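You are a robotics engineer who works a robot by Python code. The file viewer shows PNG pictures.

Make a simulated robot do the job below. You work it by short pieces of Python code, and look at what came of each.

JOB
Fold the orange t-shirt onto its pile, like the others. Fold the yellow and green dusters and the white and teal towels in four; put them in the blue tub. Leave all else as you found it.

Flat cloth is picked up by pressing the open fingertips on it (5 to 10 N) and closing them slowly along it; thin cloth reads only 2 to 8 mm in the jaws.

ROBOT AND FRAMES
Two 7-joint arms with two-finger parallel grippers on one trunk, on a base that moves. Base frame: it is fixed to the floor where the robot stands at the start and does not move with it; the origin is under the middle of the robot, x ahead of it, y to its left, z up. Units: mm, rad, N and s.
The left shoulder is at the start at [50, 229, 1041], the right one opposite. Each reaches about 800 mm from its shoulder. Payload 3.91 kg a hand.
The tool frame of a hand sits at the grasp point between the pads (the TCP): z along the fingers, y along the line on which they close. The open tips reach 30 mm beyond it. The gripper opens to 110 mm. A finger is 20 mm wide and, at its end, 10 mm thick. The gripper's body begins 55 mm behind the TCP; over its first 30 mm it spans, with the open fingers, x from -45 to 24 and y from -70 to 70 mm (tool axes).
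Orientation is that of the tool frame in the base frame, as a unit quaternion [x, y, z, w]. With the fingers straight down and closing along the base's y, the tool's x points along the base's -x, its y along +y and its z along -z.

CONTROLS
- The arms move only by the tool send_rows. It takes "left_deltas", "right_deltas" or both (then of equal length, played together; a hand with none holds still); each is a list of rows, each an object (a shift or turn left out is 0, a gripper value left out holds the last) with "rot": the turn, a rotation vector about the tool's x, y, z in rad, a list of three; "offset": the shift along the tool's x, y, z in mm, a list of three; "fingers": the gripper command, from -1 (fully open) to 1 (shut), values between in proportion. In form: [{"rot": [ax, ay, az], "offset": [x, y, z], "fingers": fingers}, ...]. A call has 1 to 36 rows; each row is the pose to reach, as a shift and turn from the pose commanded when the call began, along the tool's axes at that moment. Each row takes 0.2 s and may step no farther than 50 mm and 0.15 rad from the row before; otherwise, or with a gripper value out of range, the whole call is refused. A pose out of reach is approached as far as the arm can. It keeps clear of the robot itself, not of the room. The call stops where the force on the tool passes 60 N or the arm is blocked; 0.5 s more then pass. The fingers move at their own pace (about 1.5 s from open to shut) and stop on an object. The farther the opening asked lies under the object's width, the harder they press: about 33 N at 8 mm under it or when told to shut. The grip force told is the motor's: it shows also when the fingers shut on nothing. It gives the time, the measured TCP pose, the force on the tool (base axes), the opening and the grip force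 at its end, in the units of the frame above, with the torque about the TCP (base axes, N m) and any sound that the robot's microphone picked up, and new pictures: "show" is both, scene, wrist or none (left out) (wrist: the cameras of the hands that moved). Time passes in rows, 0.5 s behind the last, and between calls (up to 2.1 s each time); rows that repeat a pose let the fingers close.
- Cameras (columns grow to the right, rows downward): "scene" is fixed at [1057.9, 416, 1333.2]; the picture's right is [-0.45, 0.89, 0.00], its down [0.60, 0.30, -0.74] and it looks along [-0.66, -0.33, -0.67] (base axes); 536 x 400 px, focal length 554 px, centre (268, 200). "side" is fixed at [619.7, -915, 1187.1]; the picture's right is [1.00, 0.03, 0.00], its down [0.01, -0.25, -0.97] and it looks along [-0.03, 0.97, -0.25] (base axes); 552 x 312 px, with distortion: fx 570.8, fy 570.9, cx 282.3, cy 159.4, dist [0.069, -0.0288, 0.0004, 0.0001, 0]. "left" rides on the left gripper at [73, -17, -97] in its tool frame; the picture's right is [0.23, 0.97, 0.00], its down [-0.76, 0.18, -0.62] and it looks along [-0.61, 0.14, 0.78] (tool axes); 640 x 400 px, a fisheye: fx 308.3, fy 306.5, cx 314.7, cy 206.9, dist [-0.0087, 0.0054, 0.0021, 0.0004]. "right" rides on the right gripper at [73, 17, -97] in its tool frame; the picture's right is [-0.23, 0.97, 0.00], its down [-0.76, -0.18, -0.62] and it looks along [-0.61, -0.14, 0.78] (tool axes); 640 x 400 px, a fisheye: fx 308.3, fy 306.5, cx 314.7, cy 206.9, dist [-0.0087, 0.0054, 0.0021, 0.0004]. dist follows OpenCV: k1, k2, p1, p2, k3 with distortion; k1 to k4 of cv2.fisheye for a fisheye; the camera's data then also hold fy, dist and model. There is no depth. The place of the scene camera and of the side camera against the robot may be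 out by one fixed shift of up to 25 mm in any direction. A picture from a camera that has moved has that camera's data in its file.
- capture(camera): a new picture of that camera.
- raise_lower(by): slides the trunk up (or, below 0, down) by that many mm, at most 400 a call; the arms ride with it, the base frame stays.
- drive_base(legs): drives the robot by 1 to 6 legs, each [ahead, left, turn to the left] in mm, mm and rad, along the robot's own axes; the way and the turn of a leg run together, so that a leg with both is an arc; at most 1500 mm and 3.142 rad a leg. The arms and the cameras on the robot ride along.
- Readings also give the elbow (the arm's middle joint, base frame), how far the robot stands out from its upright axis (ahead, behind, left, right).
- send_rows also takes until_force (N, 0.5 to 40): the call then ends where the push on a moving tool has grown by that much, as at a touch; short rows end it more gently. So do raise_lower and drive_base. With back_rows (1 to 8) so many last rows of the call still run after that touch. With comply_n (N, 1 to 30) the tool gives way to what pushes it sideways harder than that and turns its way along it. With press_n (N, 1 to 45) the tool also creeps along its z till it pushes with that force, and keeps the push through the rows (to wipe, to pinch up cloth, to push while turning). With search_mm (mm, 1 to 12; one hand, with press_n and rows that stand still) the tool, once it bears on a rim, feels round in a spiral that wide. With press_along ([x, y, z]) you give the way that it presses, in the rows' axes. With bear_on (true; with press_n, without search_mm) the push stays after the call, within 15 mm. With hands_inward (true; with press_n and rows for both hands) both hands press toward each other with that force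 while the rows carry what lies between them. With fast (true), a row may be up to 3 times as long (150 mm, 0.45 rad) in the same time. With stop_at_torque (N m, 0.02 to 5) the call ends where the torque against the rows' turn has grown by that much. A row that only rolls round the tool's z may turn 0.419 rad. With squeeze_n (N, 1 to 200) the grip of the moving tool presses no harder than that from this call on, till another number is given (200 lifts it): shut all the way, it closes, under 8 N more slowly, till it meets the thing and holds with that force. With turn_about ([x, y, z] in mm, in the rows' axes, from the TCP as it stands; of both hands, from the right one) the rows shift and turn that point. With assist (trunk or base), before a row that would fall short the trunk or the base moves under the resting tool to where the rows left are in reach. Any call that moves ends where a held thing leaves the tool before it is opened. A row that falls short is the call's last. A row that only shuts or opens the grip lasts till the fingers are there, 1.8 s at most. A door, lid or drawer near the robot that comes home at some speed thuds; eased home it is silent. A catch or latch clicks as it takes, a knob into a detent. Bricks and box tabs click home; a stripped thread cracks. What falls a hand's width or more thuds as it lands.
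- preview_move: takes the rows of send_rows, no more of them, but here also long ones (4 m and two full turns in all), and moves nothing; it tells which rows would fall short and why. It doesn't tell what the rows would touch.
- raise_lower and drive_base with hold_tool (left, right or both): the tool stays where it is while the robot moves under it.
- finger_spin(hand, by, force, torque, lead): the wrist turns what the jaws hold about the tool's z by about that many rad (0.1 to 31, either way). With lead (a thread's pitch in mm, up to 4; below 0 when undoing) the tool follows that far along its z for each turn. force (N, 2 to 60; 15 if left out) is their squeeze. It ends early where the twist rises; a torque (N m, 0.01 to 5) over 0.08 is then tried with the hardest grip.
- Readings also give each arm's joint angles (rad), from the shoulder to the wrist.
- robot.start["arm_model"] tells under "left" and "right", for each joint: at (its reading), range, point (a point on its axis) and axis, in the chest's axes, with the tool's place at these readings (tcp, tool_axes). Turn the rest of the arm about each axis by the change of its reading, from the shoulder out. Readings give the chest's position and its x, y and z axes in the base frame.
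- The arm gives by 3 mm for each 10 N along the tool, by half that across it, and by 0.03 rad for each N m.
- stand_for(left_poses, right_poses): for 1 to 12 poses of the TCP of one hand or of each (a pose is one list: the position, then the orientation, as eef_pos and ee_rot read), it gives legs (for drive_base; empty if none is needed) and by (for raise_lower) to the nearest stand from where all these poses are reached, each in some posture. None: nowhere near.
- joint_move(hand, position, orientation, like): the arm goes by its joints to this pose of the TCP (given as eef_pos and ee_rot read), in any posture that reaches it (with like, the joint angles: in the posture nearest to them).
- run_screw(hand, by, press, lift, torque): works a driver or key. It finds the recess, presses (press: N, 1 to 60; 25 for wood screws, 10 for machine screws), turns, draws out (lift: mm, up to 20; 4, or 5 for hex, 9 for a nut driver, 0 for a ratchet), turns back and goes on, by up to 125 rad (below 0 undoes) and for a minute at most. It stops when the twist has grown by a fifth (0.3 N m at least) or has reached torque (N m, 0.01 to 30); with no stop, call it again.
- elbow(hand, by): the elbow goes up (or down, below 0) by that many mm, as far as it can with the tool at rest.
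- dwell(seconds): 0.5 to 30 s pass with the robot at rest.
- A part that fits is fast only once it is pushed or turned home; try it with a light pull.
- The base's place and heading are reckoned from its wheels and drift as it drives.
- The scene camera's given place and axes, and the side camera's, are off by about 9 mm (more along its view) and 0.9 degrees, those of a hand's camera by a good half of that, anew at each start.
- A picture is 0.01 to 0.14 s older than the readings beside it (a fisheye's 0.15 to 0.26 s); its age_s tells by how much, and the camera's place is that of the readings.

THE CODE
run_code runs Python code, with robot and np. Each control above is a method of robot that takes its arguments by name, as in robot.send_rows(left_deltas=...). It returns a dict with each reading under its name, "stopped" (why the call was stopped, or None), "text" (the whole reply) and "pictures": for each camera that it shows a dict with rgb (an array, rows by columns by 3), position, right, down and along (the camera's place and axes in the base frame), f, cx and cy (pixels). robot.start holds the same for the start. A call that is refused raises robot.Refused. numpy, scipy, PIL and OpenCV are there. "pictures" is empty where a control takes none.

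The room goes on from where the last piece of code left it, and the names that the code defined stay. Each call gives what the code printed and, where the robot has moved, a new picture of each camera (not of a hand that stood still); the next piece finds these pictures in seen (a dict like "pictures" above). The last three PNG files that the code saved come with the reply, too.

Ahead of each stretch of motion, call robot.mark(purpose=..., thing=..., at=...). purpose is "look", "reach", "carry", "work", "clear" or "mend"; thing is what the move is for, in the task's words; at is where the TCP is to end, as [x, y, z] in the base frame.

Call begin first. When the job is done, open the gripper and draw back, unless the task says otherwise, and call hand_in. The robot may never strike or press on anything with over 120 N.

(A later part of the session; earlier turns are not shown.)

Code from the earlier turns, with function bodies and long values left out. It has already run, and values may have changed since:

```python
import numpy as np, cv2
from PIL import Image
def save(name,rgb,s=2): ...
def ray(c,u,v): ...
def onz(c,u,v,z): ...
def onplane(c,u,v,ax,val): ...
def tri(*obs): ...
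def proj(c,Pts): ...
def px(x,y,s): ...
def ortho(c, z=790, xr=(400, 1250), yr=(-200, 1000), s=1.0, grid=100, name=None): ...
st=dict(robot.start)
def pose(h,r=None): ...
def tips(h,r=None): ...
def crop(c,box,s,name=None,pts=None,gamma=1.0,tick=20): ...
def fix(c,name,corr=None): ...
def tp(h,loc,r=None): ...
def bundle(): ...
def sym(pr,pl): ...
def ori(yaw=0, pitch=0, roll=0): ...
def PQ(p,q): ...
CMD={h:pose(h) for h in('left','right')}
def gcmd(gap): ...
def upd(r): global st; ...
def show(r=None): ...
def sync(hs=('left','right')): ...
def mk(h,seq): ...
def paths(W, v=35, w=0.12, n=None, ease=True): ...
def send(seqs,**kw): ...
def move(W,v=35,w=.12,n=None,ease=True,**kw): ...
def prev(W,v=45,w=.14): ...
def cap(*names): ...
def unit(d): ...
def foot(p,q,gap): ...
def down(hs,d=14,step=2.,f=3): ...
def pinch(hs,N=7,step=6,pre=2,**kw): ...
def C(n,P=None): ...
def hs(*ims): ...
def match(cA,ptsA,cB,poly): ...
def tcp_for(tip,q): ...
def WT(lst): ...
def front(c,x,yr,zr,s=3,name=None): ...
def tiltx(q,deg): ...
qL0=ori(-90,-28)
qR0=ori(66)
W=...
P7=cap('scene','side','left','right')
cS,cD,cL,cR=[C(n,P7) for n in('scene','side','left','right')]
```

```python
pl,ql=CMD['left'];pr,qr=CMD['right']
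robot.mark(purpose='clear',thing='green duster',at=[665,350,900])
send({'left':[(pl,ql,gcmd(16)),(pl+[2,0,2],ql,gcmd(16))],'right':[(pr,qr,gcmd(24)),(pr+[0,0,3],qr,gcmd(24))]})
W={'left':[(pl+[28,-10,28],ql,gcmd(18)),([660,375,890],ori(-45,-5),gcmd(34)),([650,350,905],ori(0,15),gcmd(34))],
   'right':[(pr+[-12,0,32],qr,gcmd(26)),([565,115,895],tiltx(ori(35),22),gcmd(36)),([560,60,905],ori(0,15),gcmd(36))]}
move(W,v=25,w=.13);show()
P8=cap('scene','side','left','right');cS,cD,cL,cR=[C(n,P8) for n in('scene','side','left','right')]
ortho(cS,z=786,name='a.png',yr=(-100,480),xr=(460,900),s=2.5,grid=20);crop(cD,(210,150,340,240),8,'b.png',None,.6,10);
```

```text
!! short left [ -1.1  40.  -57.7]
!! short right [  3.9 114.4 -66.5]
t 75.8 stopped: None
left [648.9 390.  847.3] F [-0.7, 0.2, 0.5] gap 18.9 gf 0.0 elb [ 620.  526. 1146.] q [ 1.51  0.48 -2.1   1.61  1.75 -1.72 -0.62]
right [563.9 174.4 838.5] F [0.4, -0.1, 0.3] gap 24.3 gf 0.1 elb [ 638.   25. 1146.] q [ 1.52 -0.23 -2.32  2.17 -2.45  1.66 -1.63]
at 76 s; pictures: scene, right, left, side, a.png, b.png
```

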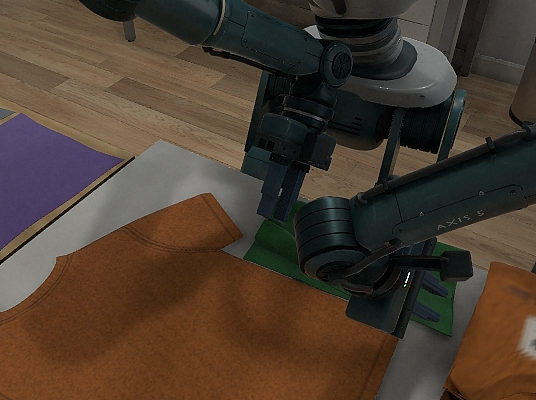

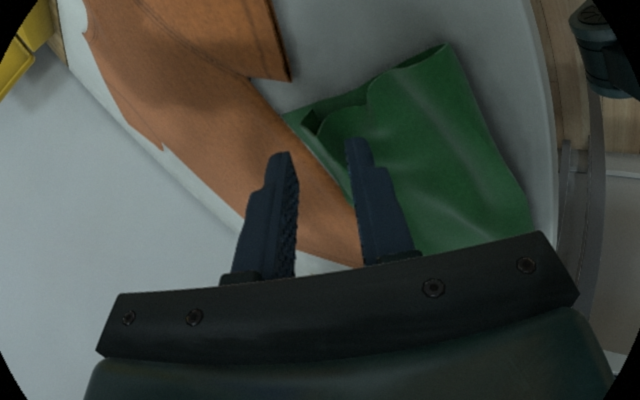

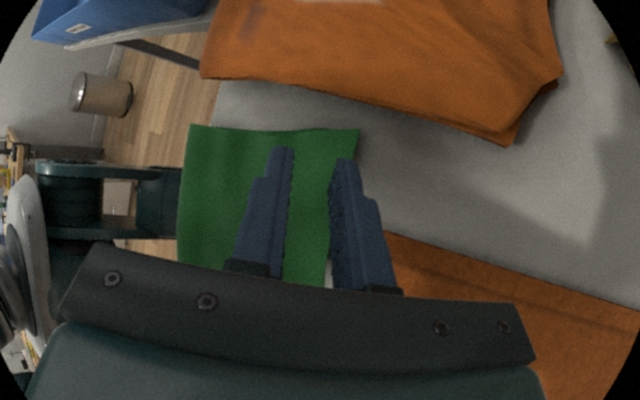

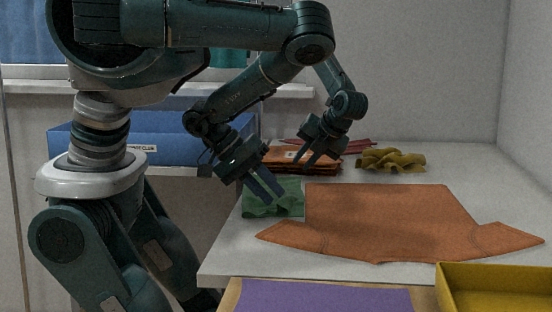

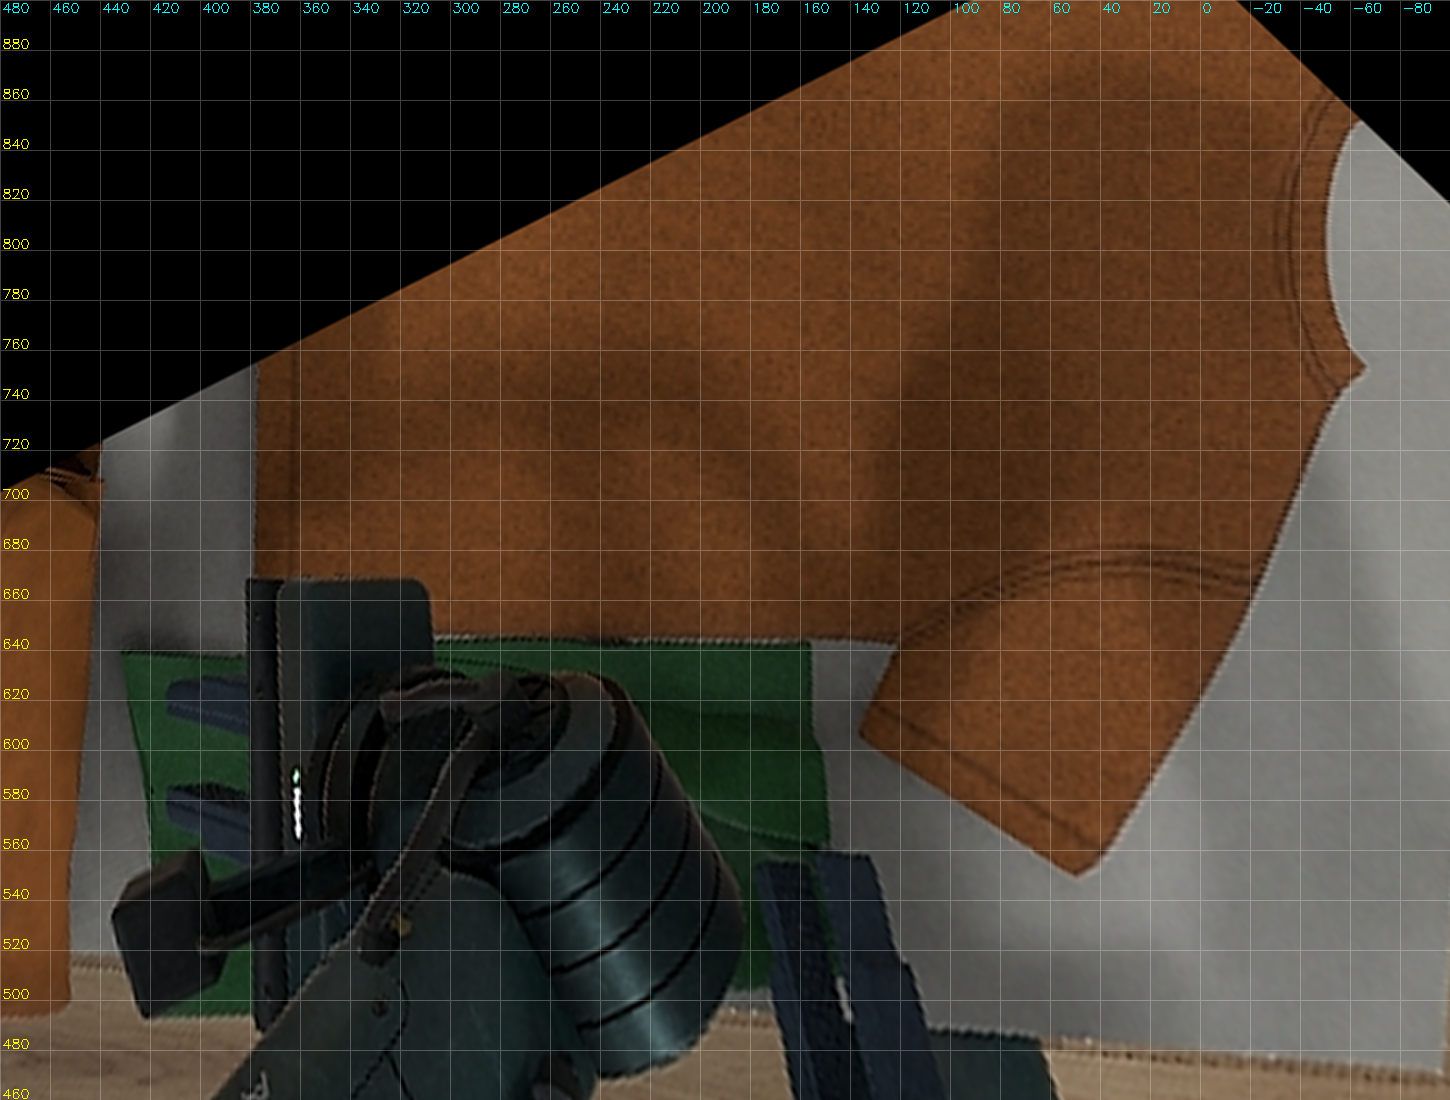

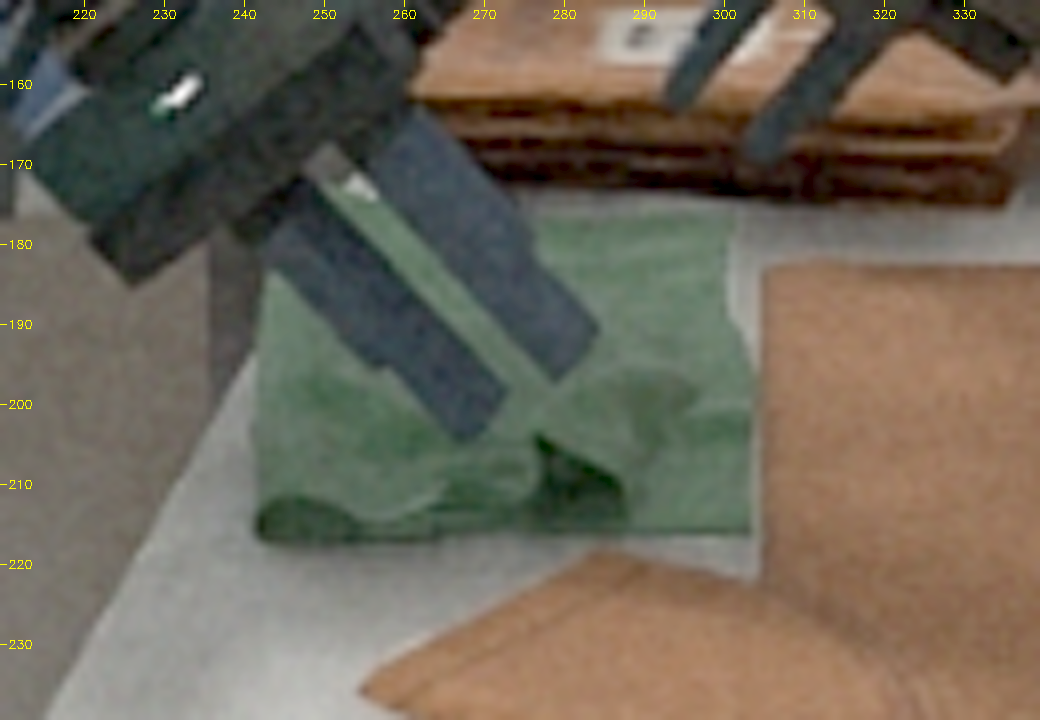

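```python
print(st['text'])
```

```text
t: 75.8
left_eef_pos: [648.9, 390.0, 847.3]
left_ee_rot: [0.706, 0.609, -0.032, -0.36]
left_contact_force: [-0.7, 0.2, 0.5]
left_wrist_torque: [-0.05, -0.1, -0.03]
left_finger_gap: 18.9
left_grip_force: 0.0
left_joint angles: [1.51, 0.483, -2.096, 1.607, 1.747, -1.716, -0.616]
left_elbow: [620.1, 525.9, 1146.0]
right_eef_pos: [563.9, 174.4, 838.5]
right_ee_rot: [-0.509, 0.782, -0.195, 0.301]
right_contact_force: [0.4, -0.1, 0.3]
right_wrist_torque: [0.02, 0.07, 0.0]
right_finger_gap: 24.3
right_grip_force: 0.1
right_joint angles: [1.525, -0.23, -2.316, 2.173, -2.452, 1.66, -1.63]
right_elbow: [637.9, 25.0, 1146.0]
right hand out of reach, approached as far as the arm can: row 2 (row 2: the arm would meet the robot's body; short by 18.0 mm and 0.0 rad)
left joints allow a turn about the tool's z of: [2.269, -3.665]
right joints allow a turn about the tool's z of: [0.349, -1.571]
trunk travel left (down, up): [-393.0, 110.0]
robot x, y, heading: [288.7, 166.2, 0.001]
stands out: [500.0, 300.0, 430.0, 300.0]
chest position: [289.9, 168.0, 1173.2]
chest axes: [[1.0, 0.003, 0.0], [-0.003, 1.0, 0.0], [0.0, 0.0, 1.0]]
at 76 s; pictures: none, as the robot has not moved
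```

```python
def go(W,v=35,w=.12,n=None,ease=True,force=False,**kw):
    s=paths(W,v,w,n,ease);N=len(next(iter(s.values())));idx=np.unique(np.linspace(0,N-1,min(N,36)).round().astype(int))
    t=robot.preview_move(**{h+'_deltas':mk(h,[x[i] for i in idx]) for h,x in s.items()})['text']
    if 'every row is in reach' not in t and not force:
        print('NOT SENT:',t);return None
    return move(W,v,w,n,ease,**kw)
sync()
robot.mark(purpose='reach',thing='orange t-shirt',at=[570,58,885])
W={'left':[([660,375,885],ori(-45,-8),gcmd(34)),([658,352,885],ori(0,0),gcmd(34))],
   'right':[([585,125,885],tiltx(ori(35),15),gcmd(36)),([572,58,885],ori(0,0),gcmd(36))]}
r=go(W,v=25,w=.13);show()
P8=cap('scene','side','left','right');cS,cD,cL,cR=[C(n,P8) for n in('scene','side','left','right')]
ortho(cL,z=786,name='a.png',yr=(150,550),xr=(560,1020),s=2.5,grid=20);ortho(cR,z=786,name='b.png',yr=(-120,280),xr=(480,900),s=2.5,grid=20);ortho(cD,z=786,name='c.png',yr=(-120,480),xr=(480,1100),s=1.8,grid=50);
```

```text
NOT SENT: right hand would fall short: row 1, 2, 3, 4, 5, 6, 7, 8, 9, 10, 11, 12, 13, 14, 15, 16 (row 1: the arm would meet the robot's body; short by 5.0 mm and 0.035 rad; another posture of the arm reaches the last pose; with assist the robot looks for a place from which the rows are in reach)
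t 75.8 stopped: None
left [648.9 390.  847.3] F [-0.7, 0.2, 0.5] gap 18.9 gf 0.0 elb [ 620.  526. 1146.] q [ 1.51  0.48 -2.1   1.61  1.75 -1.72 -0.62]
right [563.9 174.4 838.5] F [0.4, -0.1, 0.3] gap 24.3 gf 0.1 elb [ 638.   25. 1146.] q [ 1.52 -0.23 -2.32  2.17 -2.45  1.66 -1.63]
at 76 s; pictures: scene, side, a.png, b.png, c.png
```

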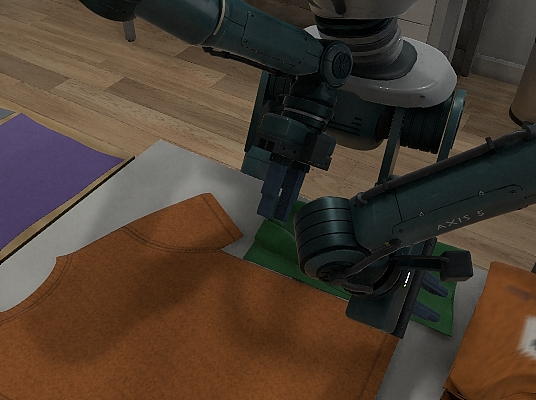

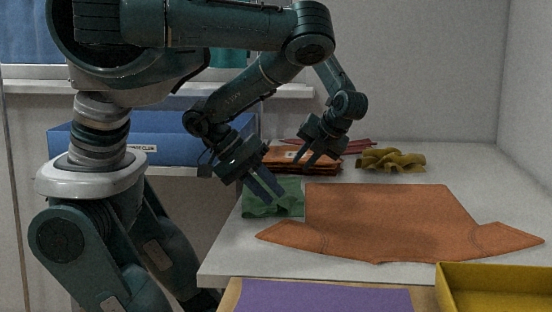

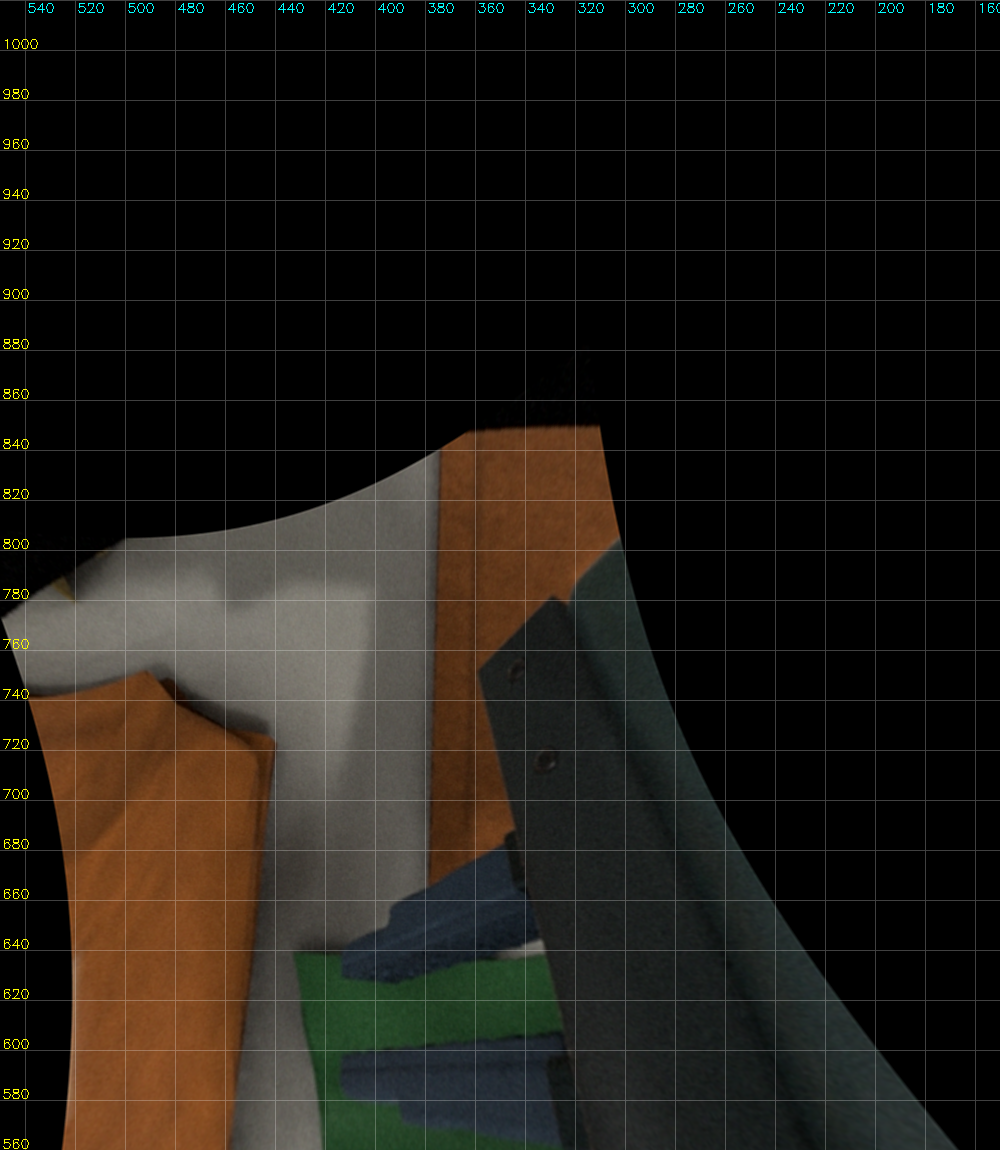

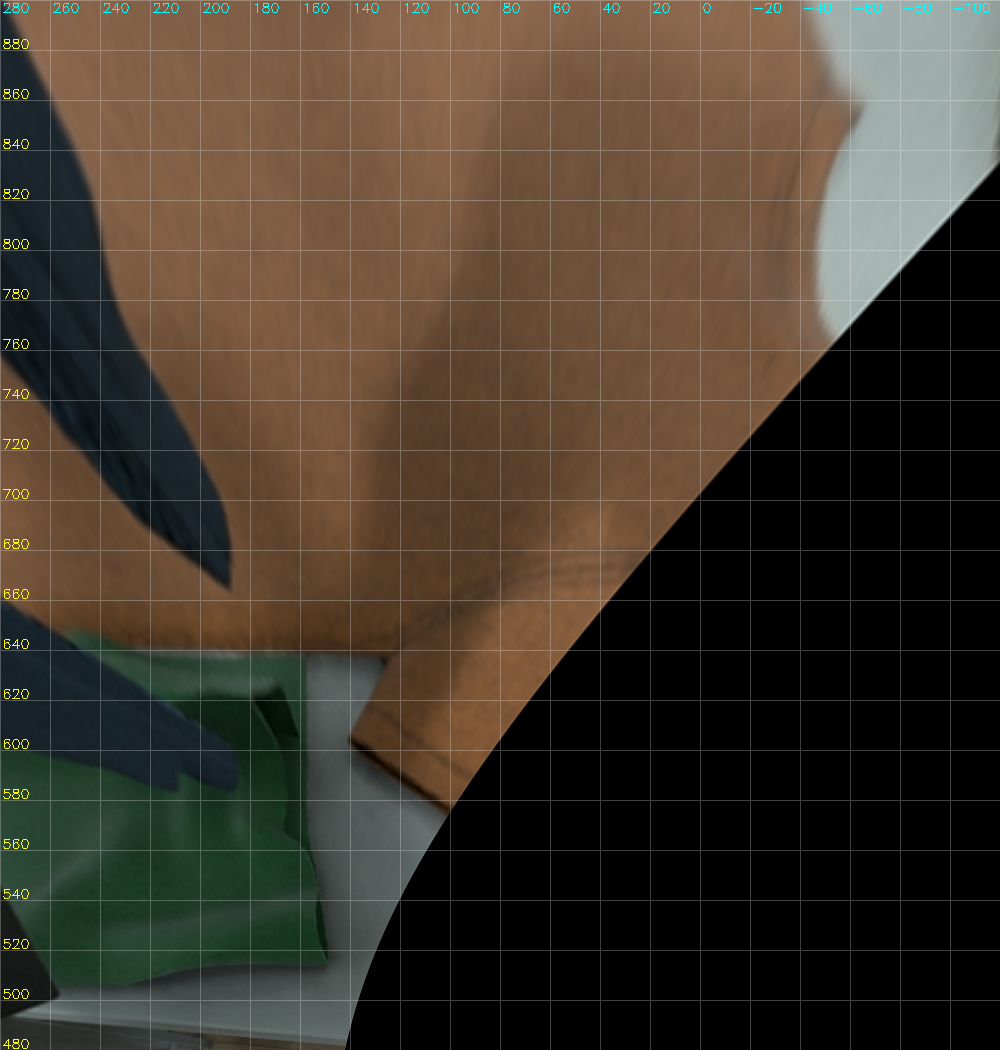

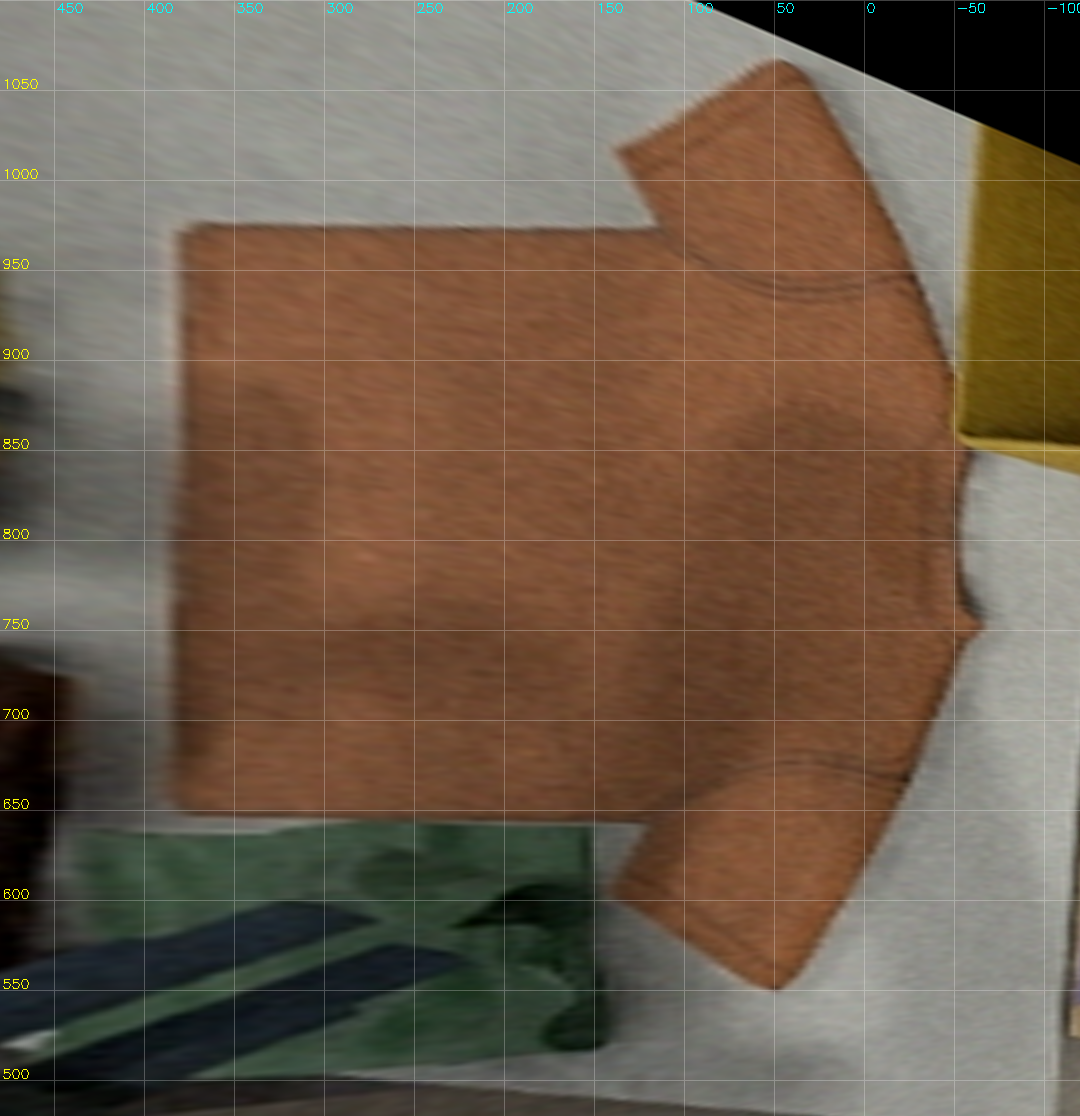

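```python
pr,qr=CMD['right']
for d,t in(([30,0,0],30),([40,0,5],25),([30,-10,0],20),([20,0,-5],35)):
    Wr=[(pr+d,tiltx(qR0,t),gcmd(28)),([600,120,875],tiltx(ori(35),5),gcmd(36)),([572,58,880],ori(0,0),gcmd(36))]
    prev({'right':Wr},25,.12)
```

```text
14 rows: every row is in reach
14 rows: every row is in reach
15 rows: every row is in reach
14 rows: every row is in reach
at 76 s; pictures: scene, side
```

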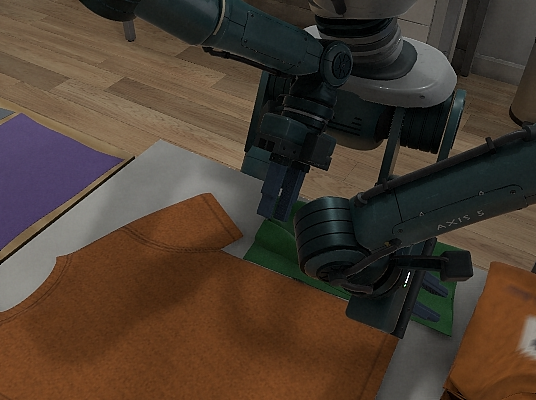

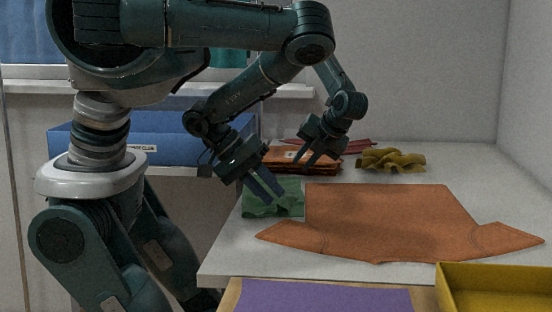

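```python
pl,ql=CMD['left']
gR=np.array([582,57,815.]);gL=np.array([657,351,815.])
robot.mark(purpose='reach',thing='orange t-shirt',at=list(map(float,gR)))
W={'left':[(pl+[8,-5,20],tiltx(ori(-80,-22),-24),gcmd(24)),([660,365,875],ori(-40,-5),gcmd(34)),(gL+[0,0,35],ori(0,0),gcmd(34))],
   'right':[(pr+[40,0,12],tiltx(qR0,25),gcmd(28)),([605,120,875],tiltx(ori(35),5),gcmd(36)),(gR+[0,0,35],ori(0,0),gcmd(36))]}
r=go(W,v=25,w=.12);show()
P8=cap('scene','side','left','right');cS,cD,cL,cR=[C(n,P8) for n in('scene','side','left','right')]
a=crop(cL,(200,40,440,240),3.5,None,foot(gL,ori(),34),.6);b=crop(cR,(200,40,440,240),3.5,None,foot(gR,ori(),36),.6)
Image.fromarray(hs(a,b)).save('a.png')
ortho(cS,z=786,name='b.png',yr=(-100,480),xr=(460,900),s=2.5,grid=20);
```

```text
t 79.9 stopped: None
left [656.4 350.6 850.3] F [0.2, 0.1, 0.2] gap 34.2 gf 0.1 elb [ 565.  610. 1161.] q [ 1.56  0.81 -2.02  2.07  1.33 -1.17  1.3 ]
right [581.6  56.6 849.8] F [0.3, 0.0, 0.1] gap 34.2 gf 0.1 elb [ 607. -220. 1157.] q [ 1.55  0.6  -2.07  2.25 -1.93  1.19 -1.4 ]
at 80 s; pictures: scene, right, left, side, a.png, b.png
```

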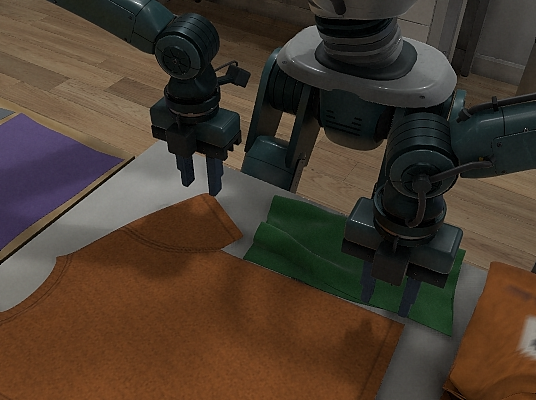

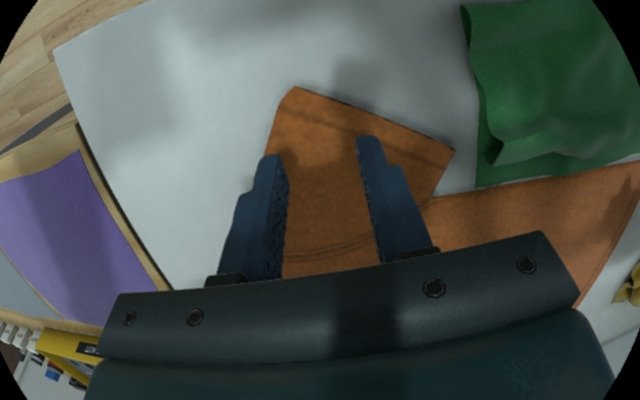

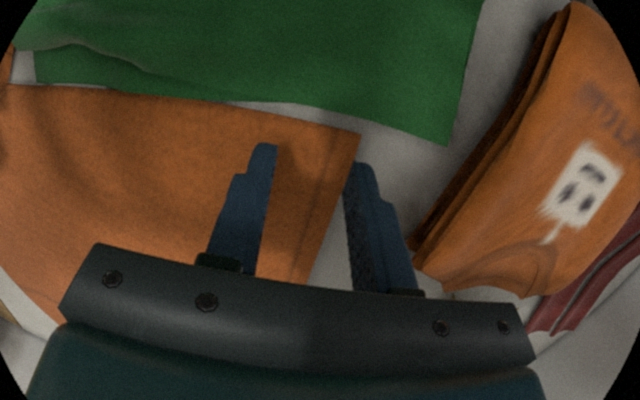

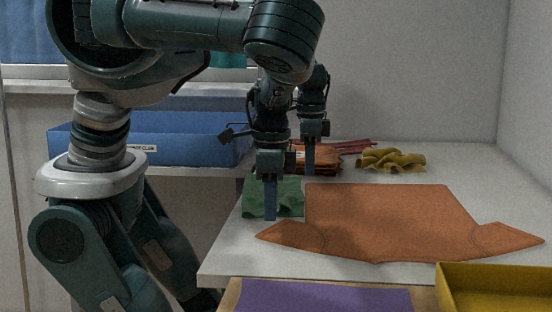

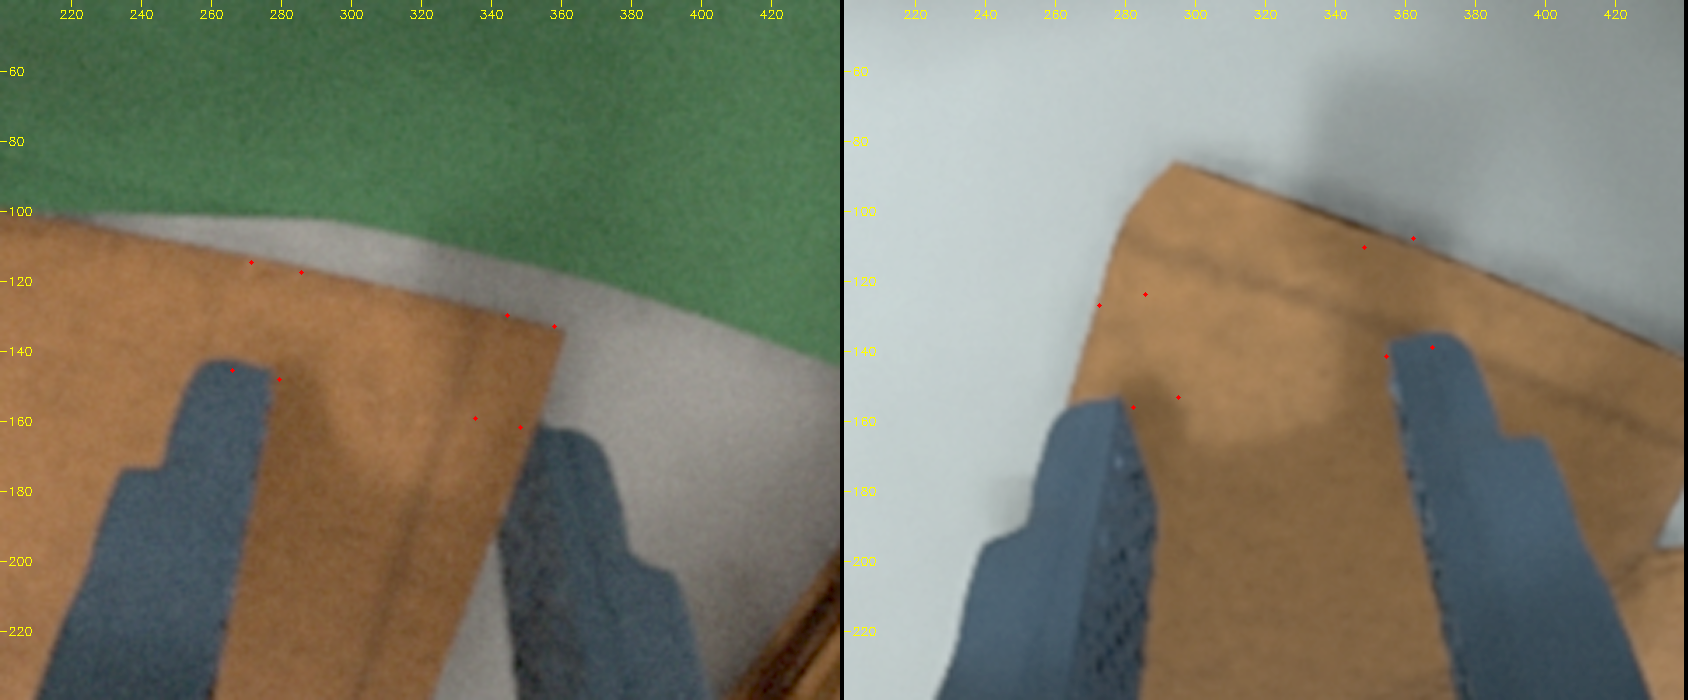

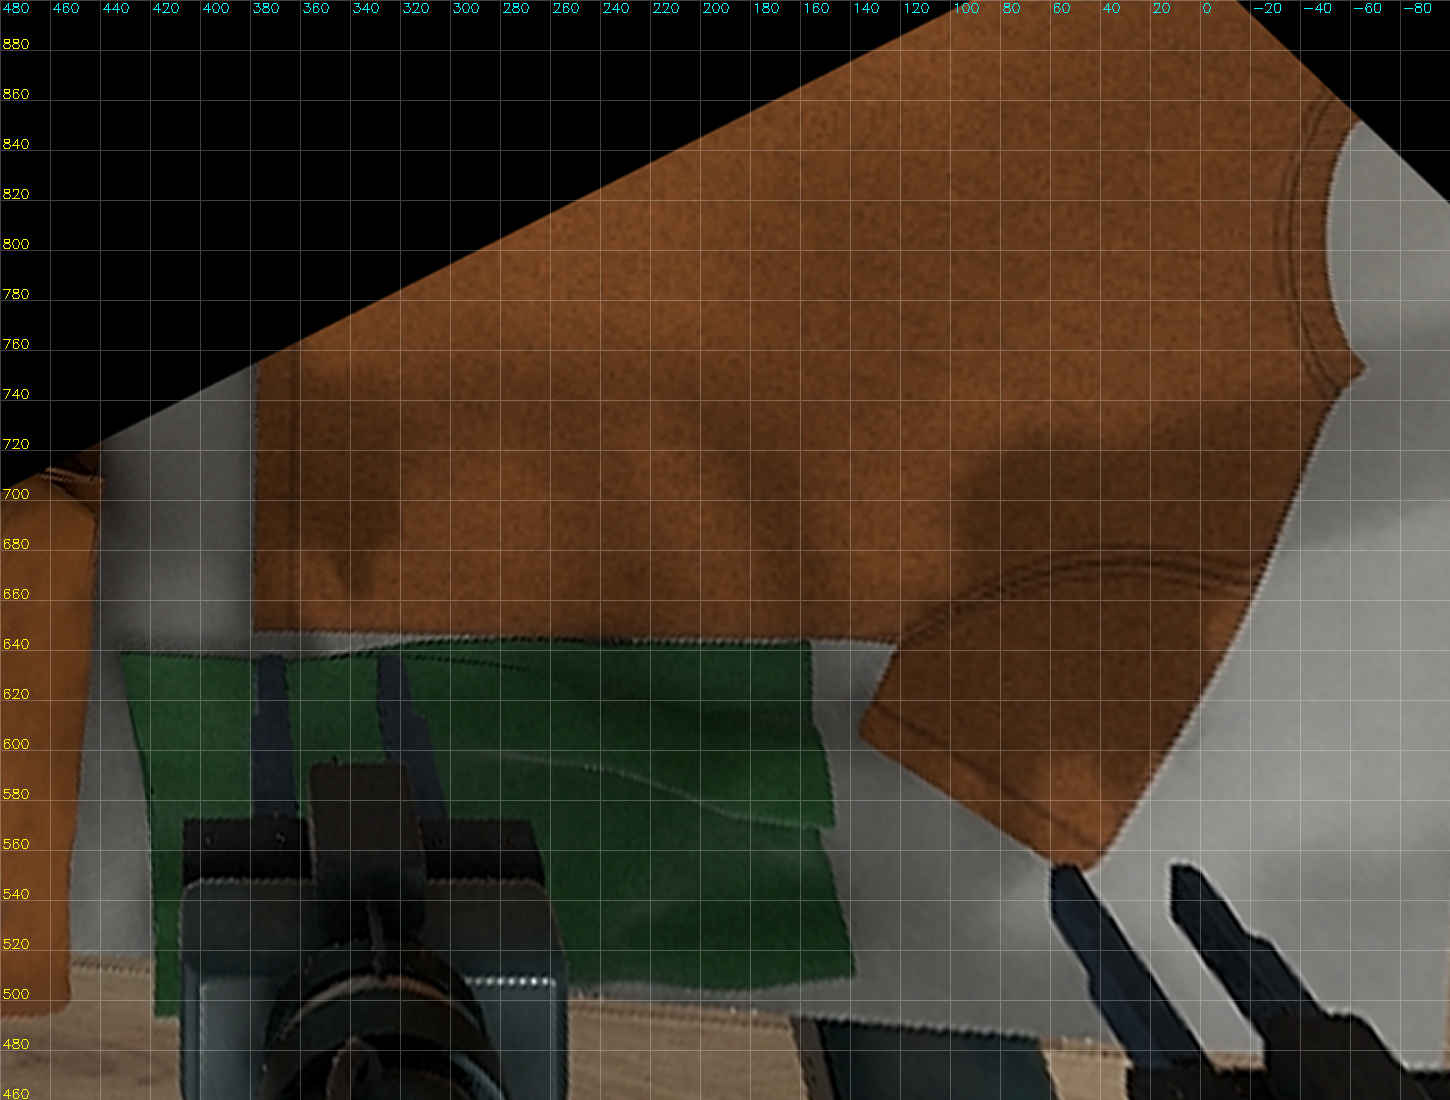

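```python
gR=np.array([583,59,817.]);gL=np.array([658,350,817.])
move({'left':[(gL,None,None)],'right':[(gR,None,None)]},v=14)
r=pinch(['left','right'],N=8,pre=3);show();print(r['text'][-700:])
P8=cap('left','right')
a=crop(P8['left'],(220,80,420,240),4,None,None,.6);b=crop(P8['right'],(220,80,420,240),4,None,None,.6)
Image.fromarray(hs(a,b)).save('a.png')
```

```text
t 89.2 stopped: None
left [658.2 349.9 814.3] F [0.6, 0.5, 9.3] gap 5.8 gf 3.5 elb [ 569.  604. 1140.] q [ 1.47  0.78 -2.04  2.    1.24 -1.12  1.31]
right [582.6  59.4 813.2] F [0.0, 0.5, 7.3] gap 3.2 gf 33.2 elb [ 610. -210. 1133.] q [ 1.46  0.56 -2.11  2.17 -2.01  1.15 -1.41]
, 59.4, 813.2]
right_ee_rot: [-0.001, 1.0, 0.001, 0.0]
right_contact_force: [0.0, 0.5, 7.3]
right_mean force: [0.11, 0.44, 7.6]
right_wrist_torque: [0.12, 0.08, 0.0]
right_finger_gap: 3.2
right_grip_force: 33.2
right_joint angles: [1.463, 0.56, -2.108, 2.173, -2.014, 1.148, -1.407]
right_elbow: [610.2, -210.1, 1133.0]
left joints allow a turn about the tool's z of: [4.363, -1.745]
right joints allow a turn about the tool's z of: [5.061, -1.745]
trunk travel left (down, up): [-393.0, 110.0]
robot x, y, heading: [288.7, 166.2, 0.001]
stands out: [410.0, 300.0, 500.0, 450.0]
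chest position: [289.4, 167.9, 1172.9]
chest axes: [[1.0, 0.003, 0.0008], [-0.003, 1.0, 0.0001], [-0.0008, -0.0001, 1.0]]
at 89 s; pictures: scene, right, left, side, a.png
```

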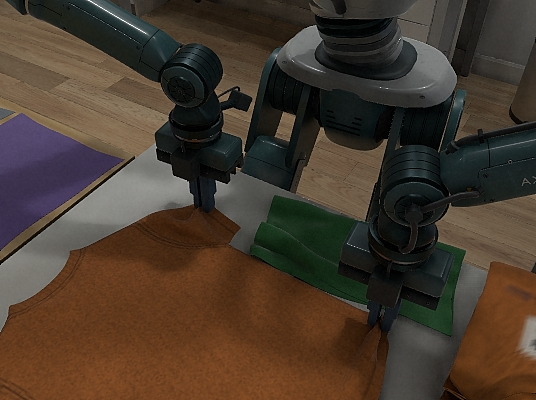

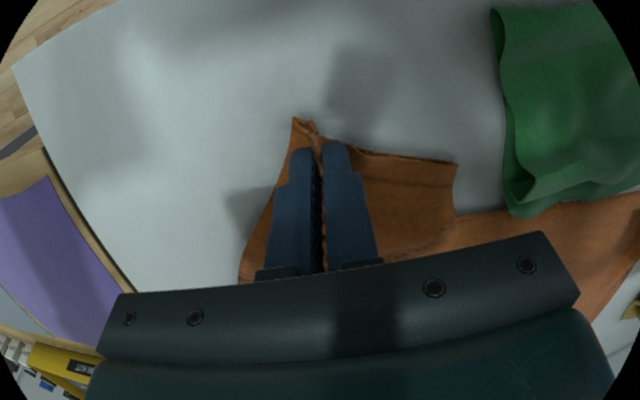

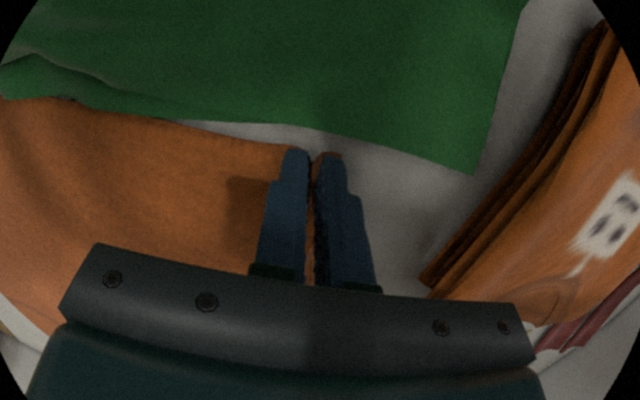

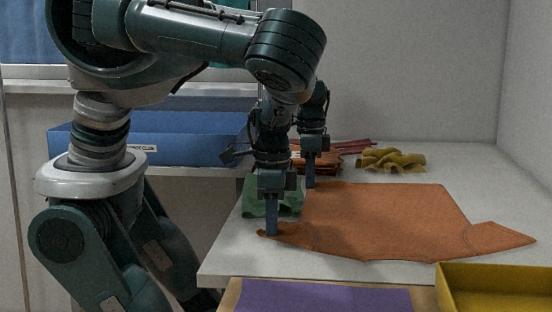

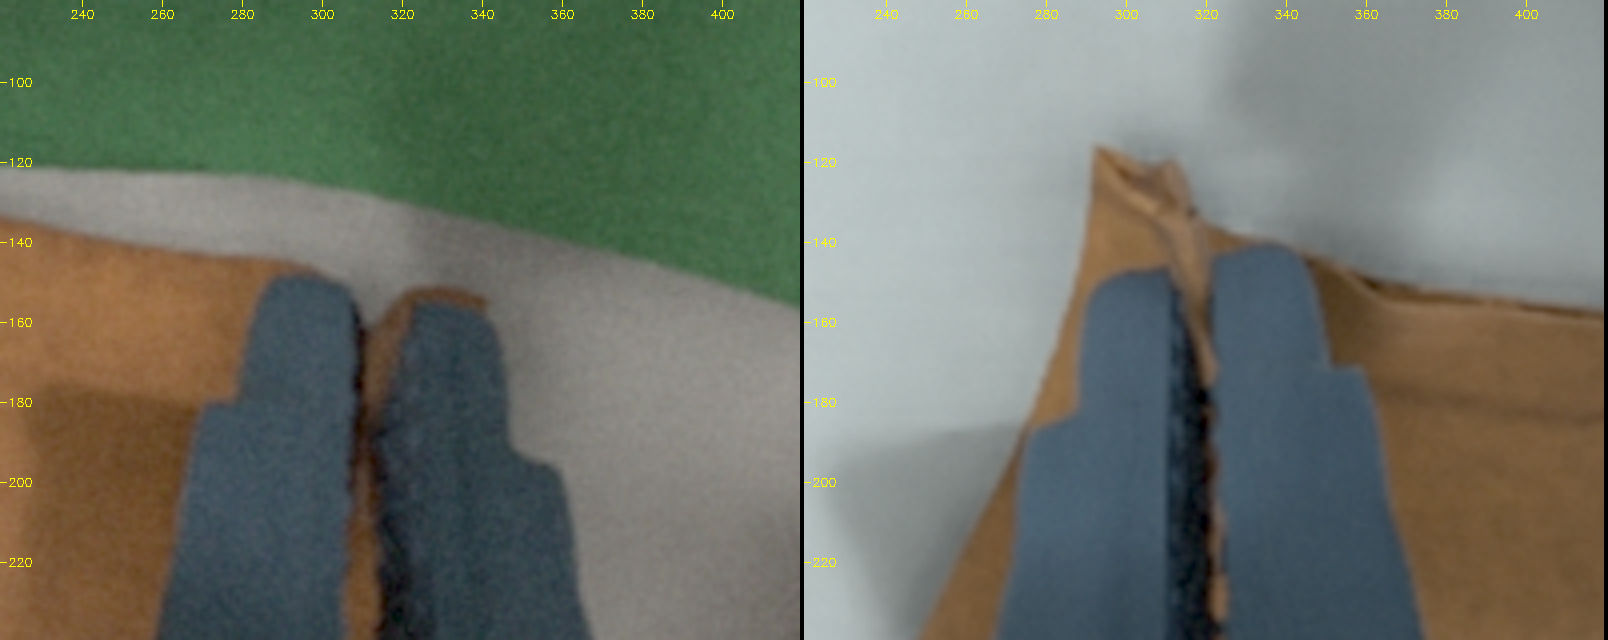

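```python
P8=cap('scene','side');cS,cD=C('scene',P8),C('side',P8)
ortho(cS,z=786,name='a.png',yr=(-100,480),xr=(520,960),s=2.5,grid=20);ortho(cD,z=786,name='b.png',yr=(-120,480),xr=(500,1100),s=2,grid=50);
```

```text
at 89 s; pictures: a.png, b.png
```

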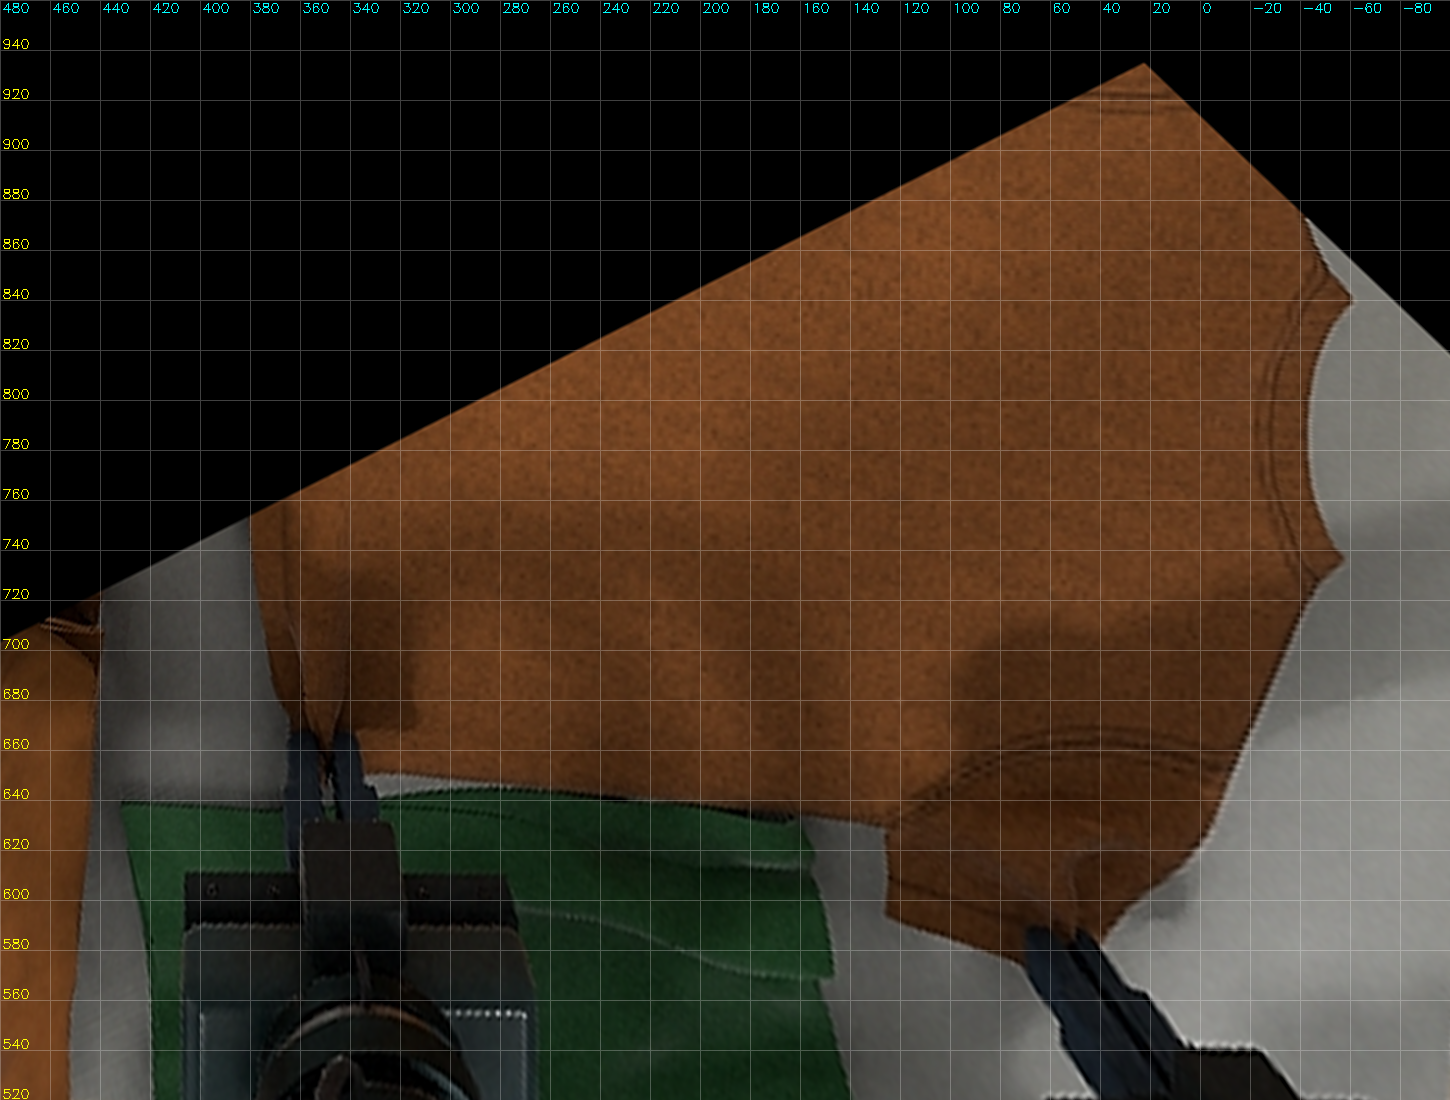

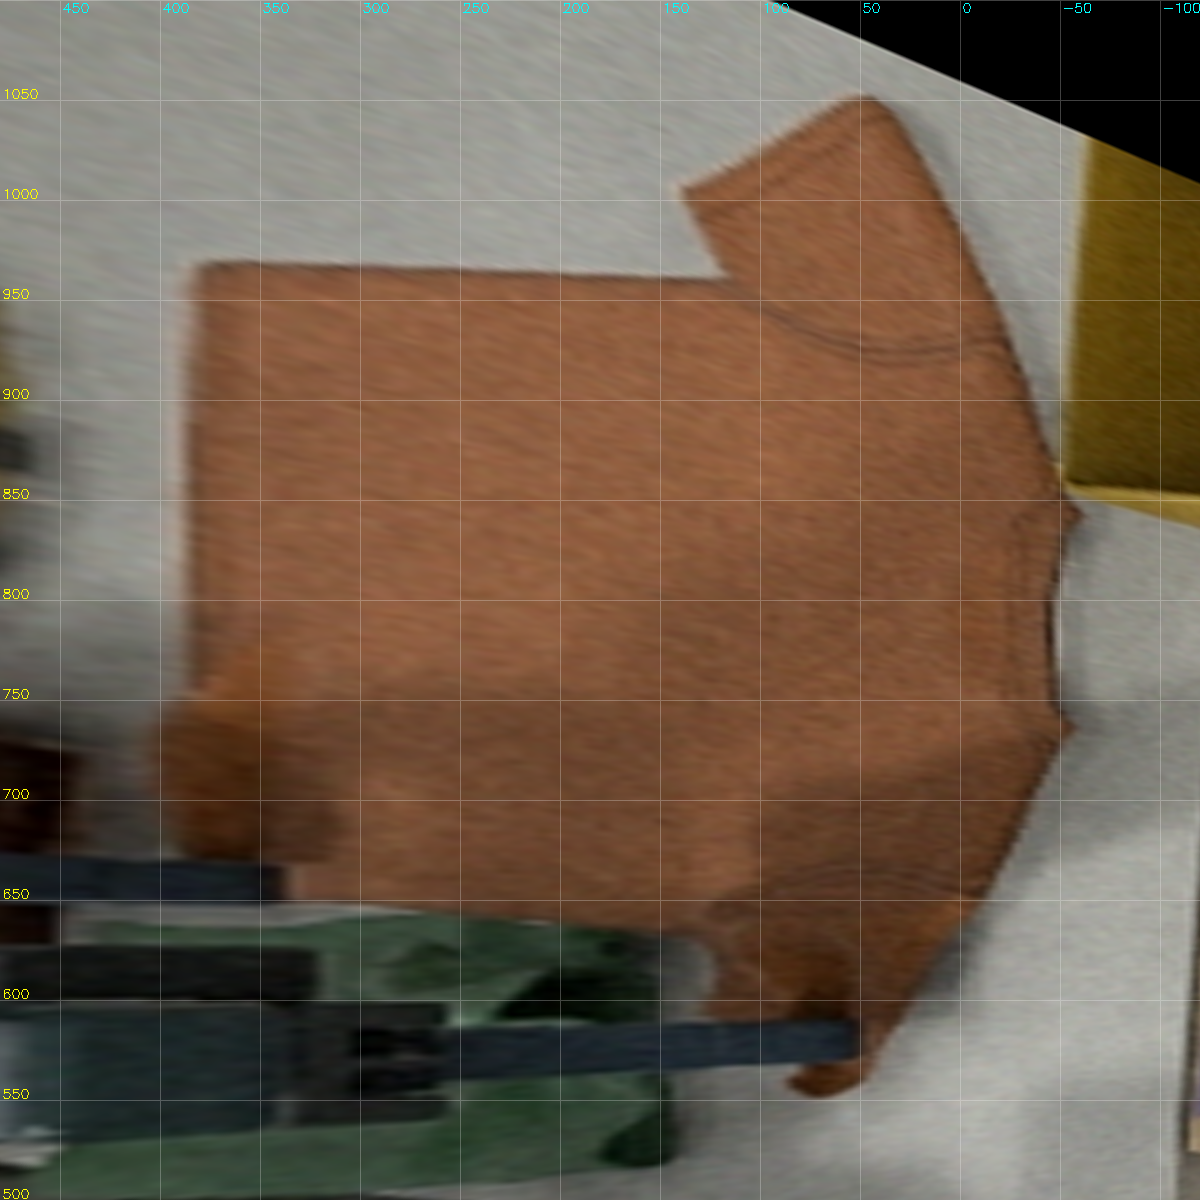

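```python
robot.mark(purpose='work',thing='orange t-shirt',at=[810,52,840])
W={'left':WT([([666,350,806],ori(0,-5),1.),([702,349,828],ori(0,-18),1.),([745,347,808],ori(0,-35),1.)]),
   'right':WT([([605,58,822],ori(0,-2),1.),([695,55,866],ori(0,-10),1.),([800,52,815],ori(0,-22),1.)])}
r=go(W,v=16,w=.08);show()
P8=cap('scene','side','left','right');cS,cD,cL,cR=[C(n,P8) for n in('scene','side','left','right')]
ortho(cS,z=788,name='a.png',yr=(-100,480),xr=(520,960),s=2.5,grid=20);crop(cD,(260,150,552,280),5,'b.png',None,.7);
```

```text
t 93.6 stopped: None
left [760.7 346.4 832.1] F [-0.2, -0.7, 0.3] gap 3.2 gf 33.1 elb [ 629.  485. 1106.] q [ 1.36  0.35 -1.87  0.93  1.96 -1.67  0.54]
right [810.6  51.3 841.3] F [0.1, 0.6, 0.2] gap 3.2 gf 32.9 elb [ 643. -102. 1118.] q [ 1.41  0.2  -1.86  0.83 -1.24  1.54 -2.54]
at 94 s; pictures: scene, right, left, side, a.png, b.png
```

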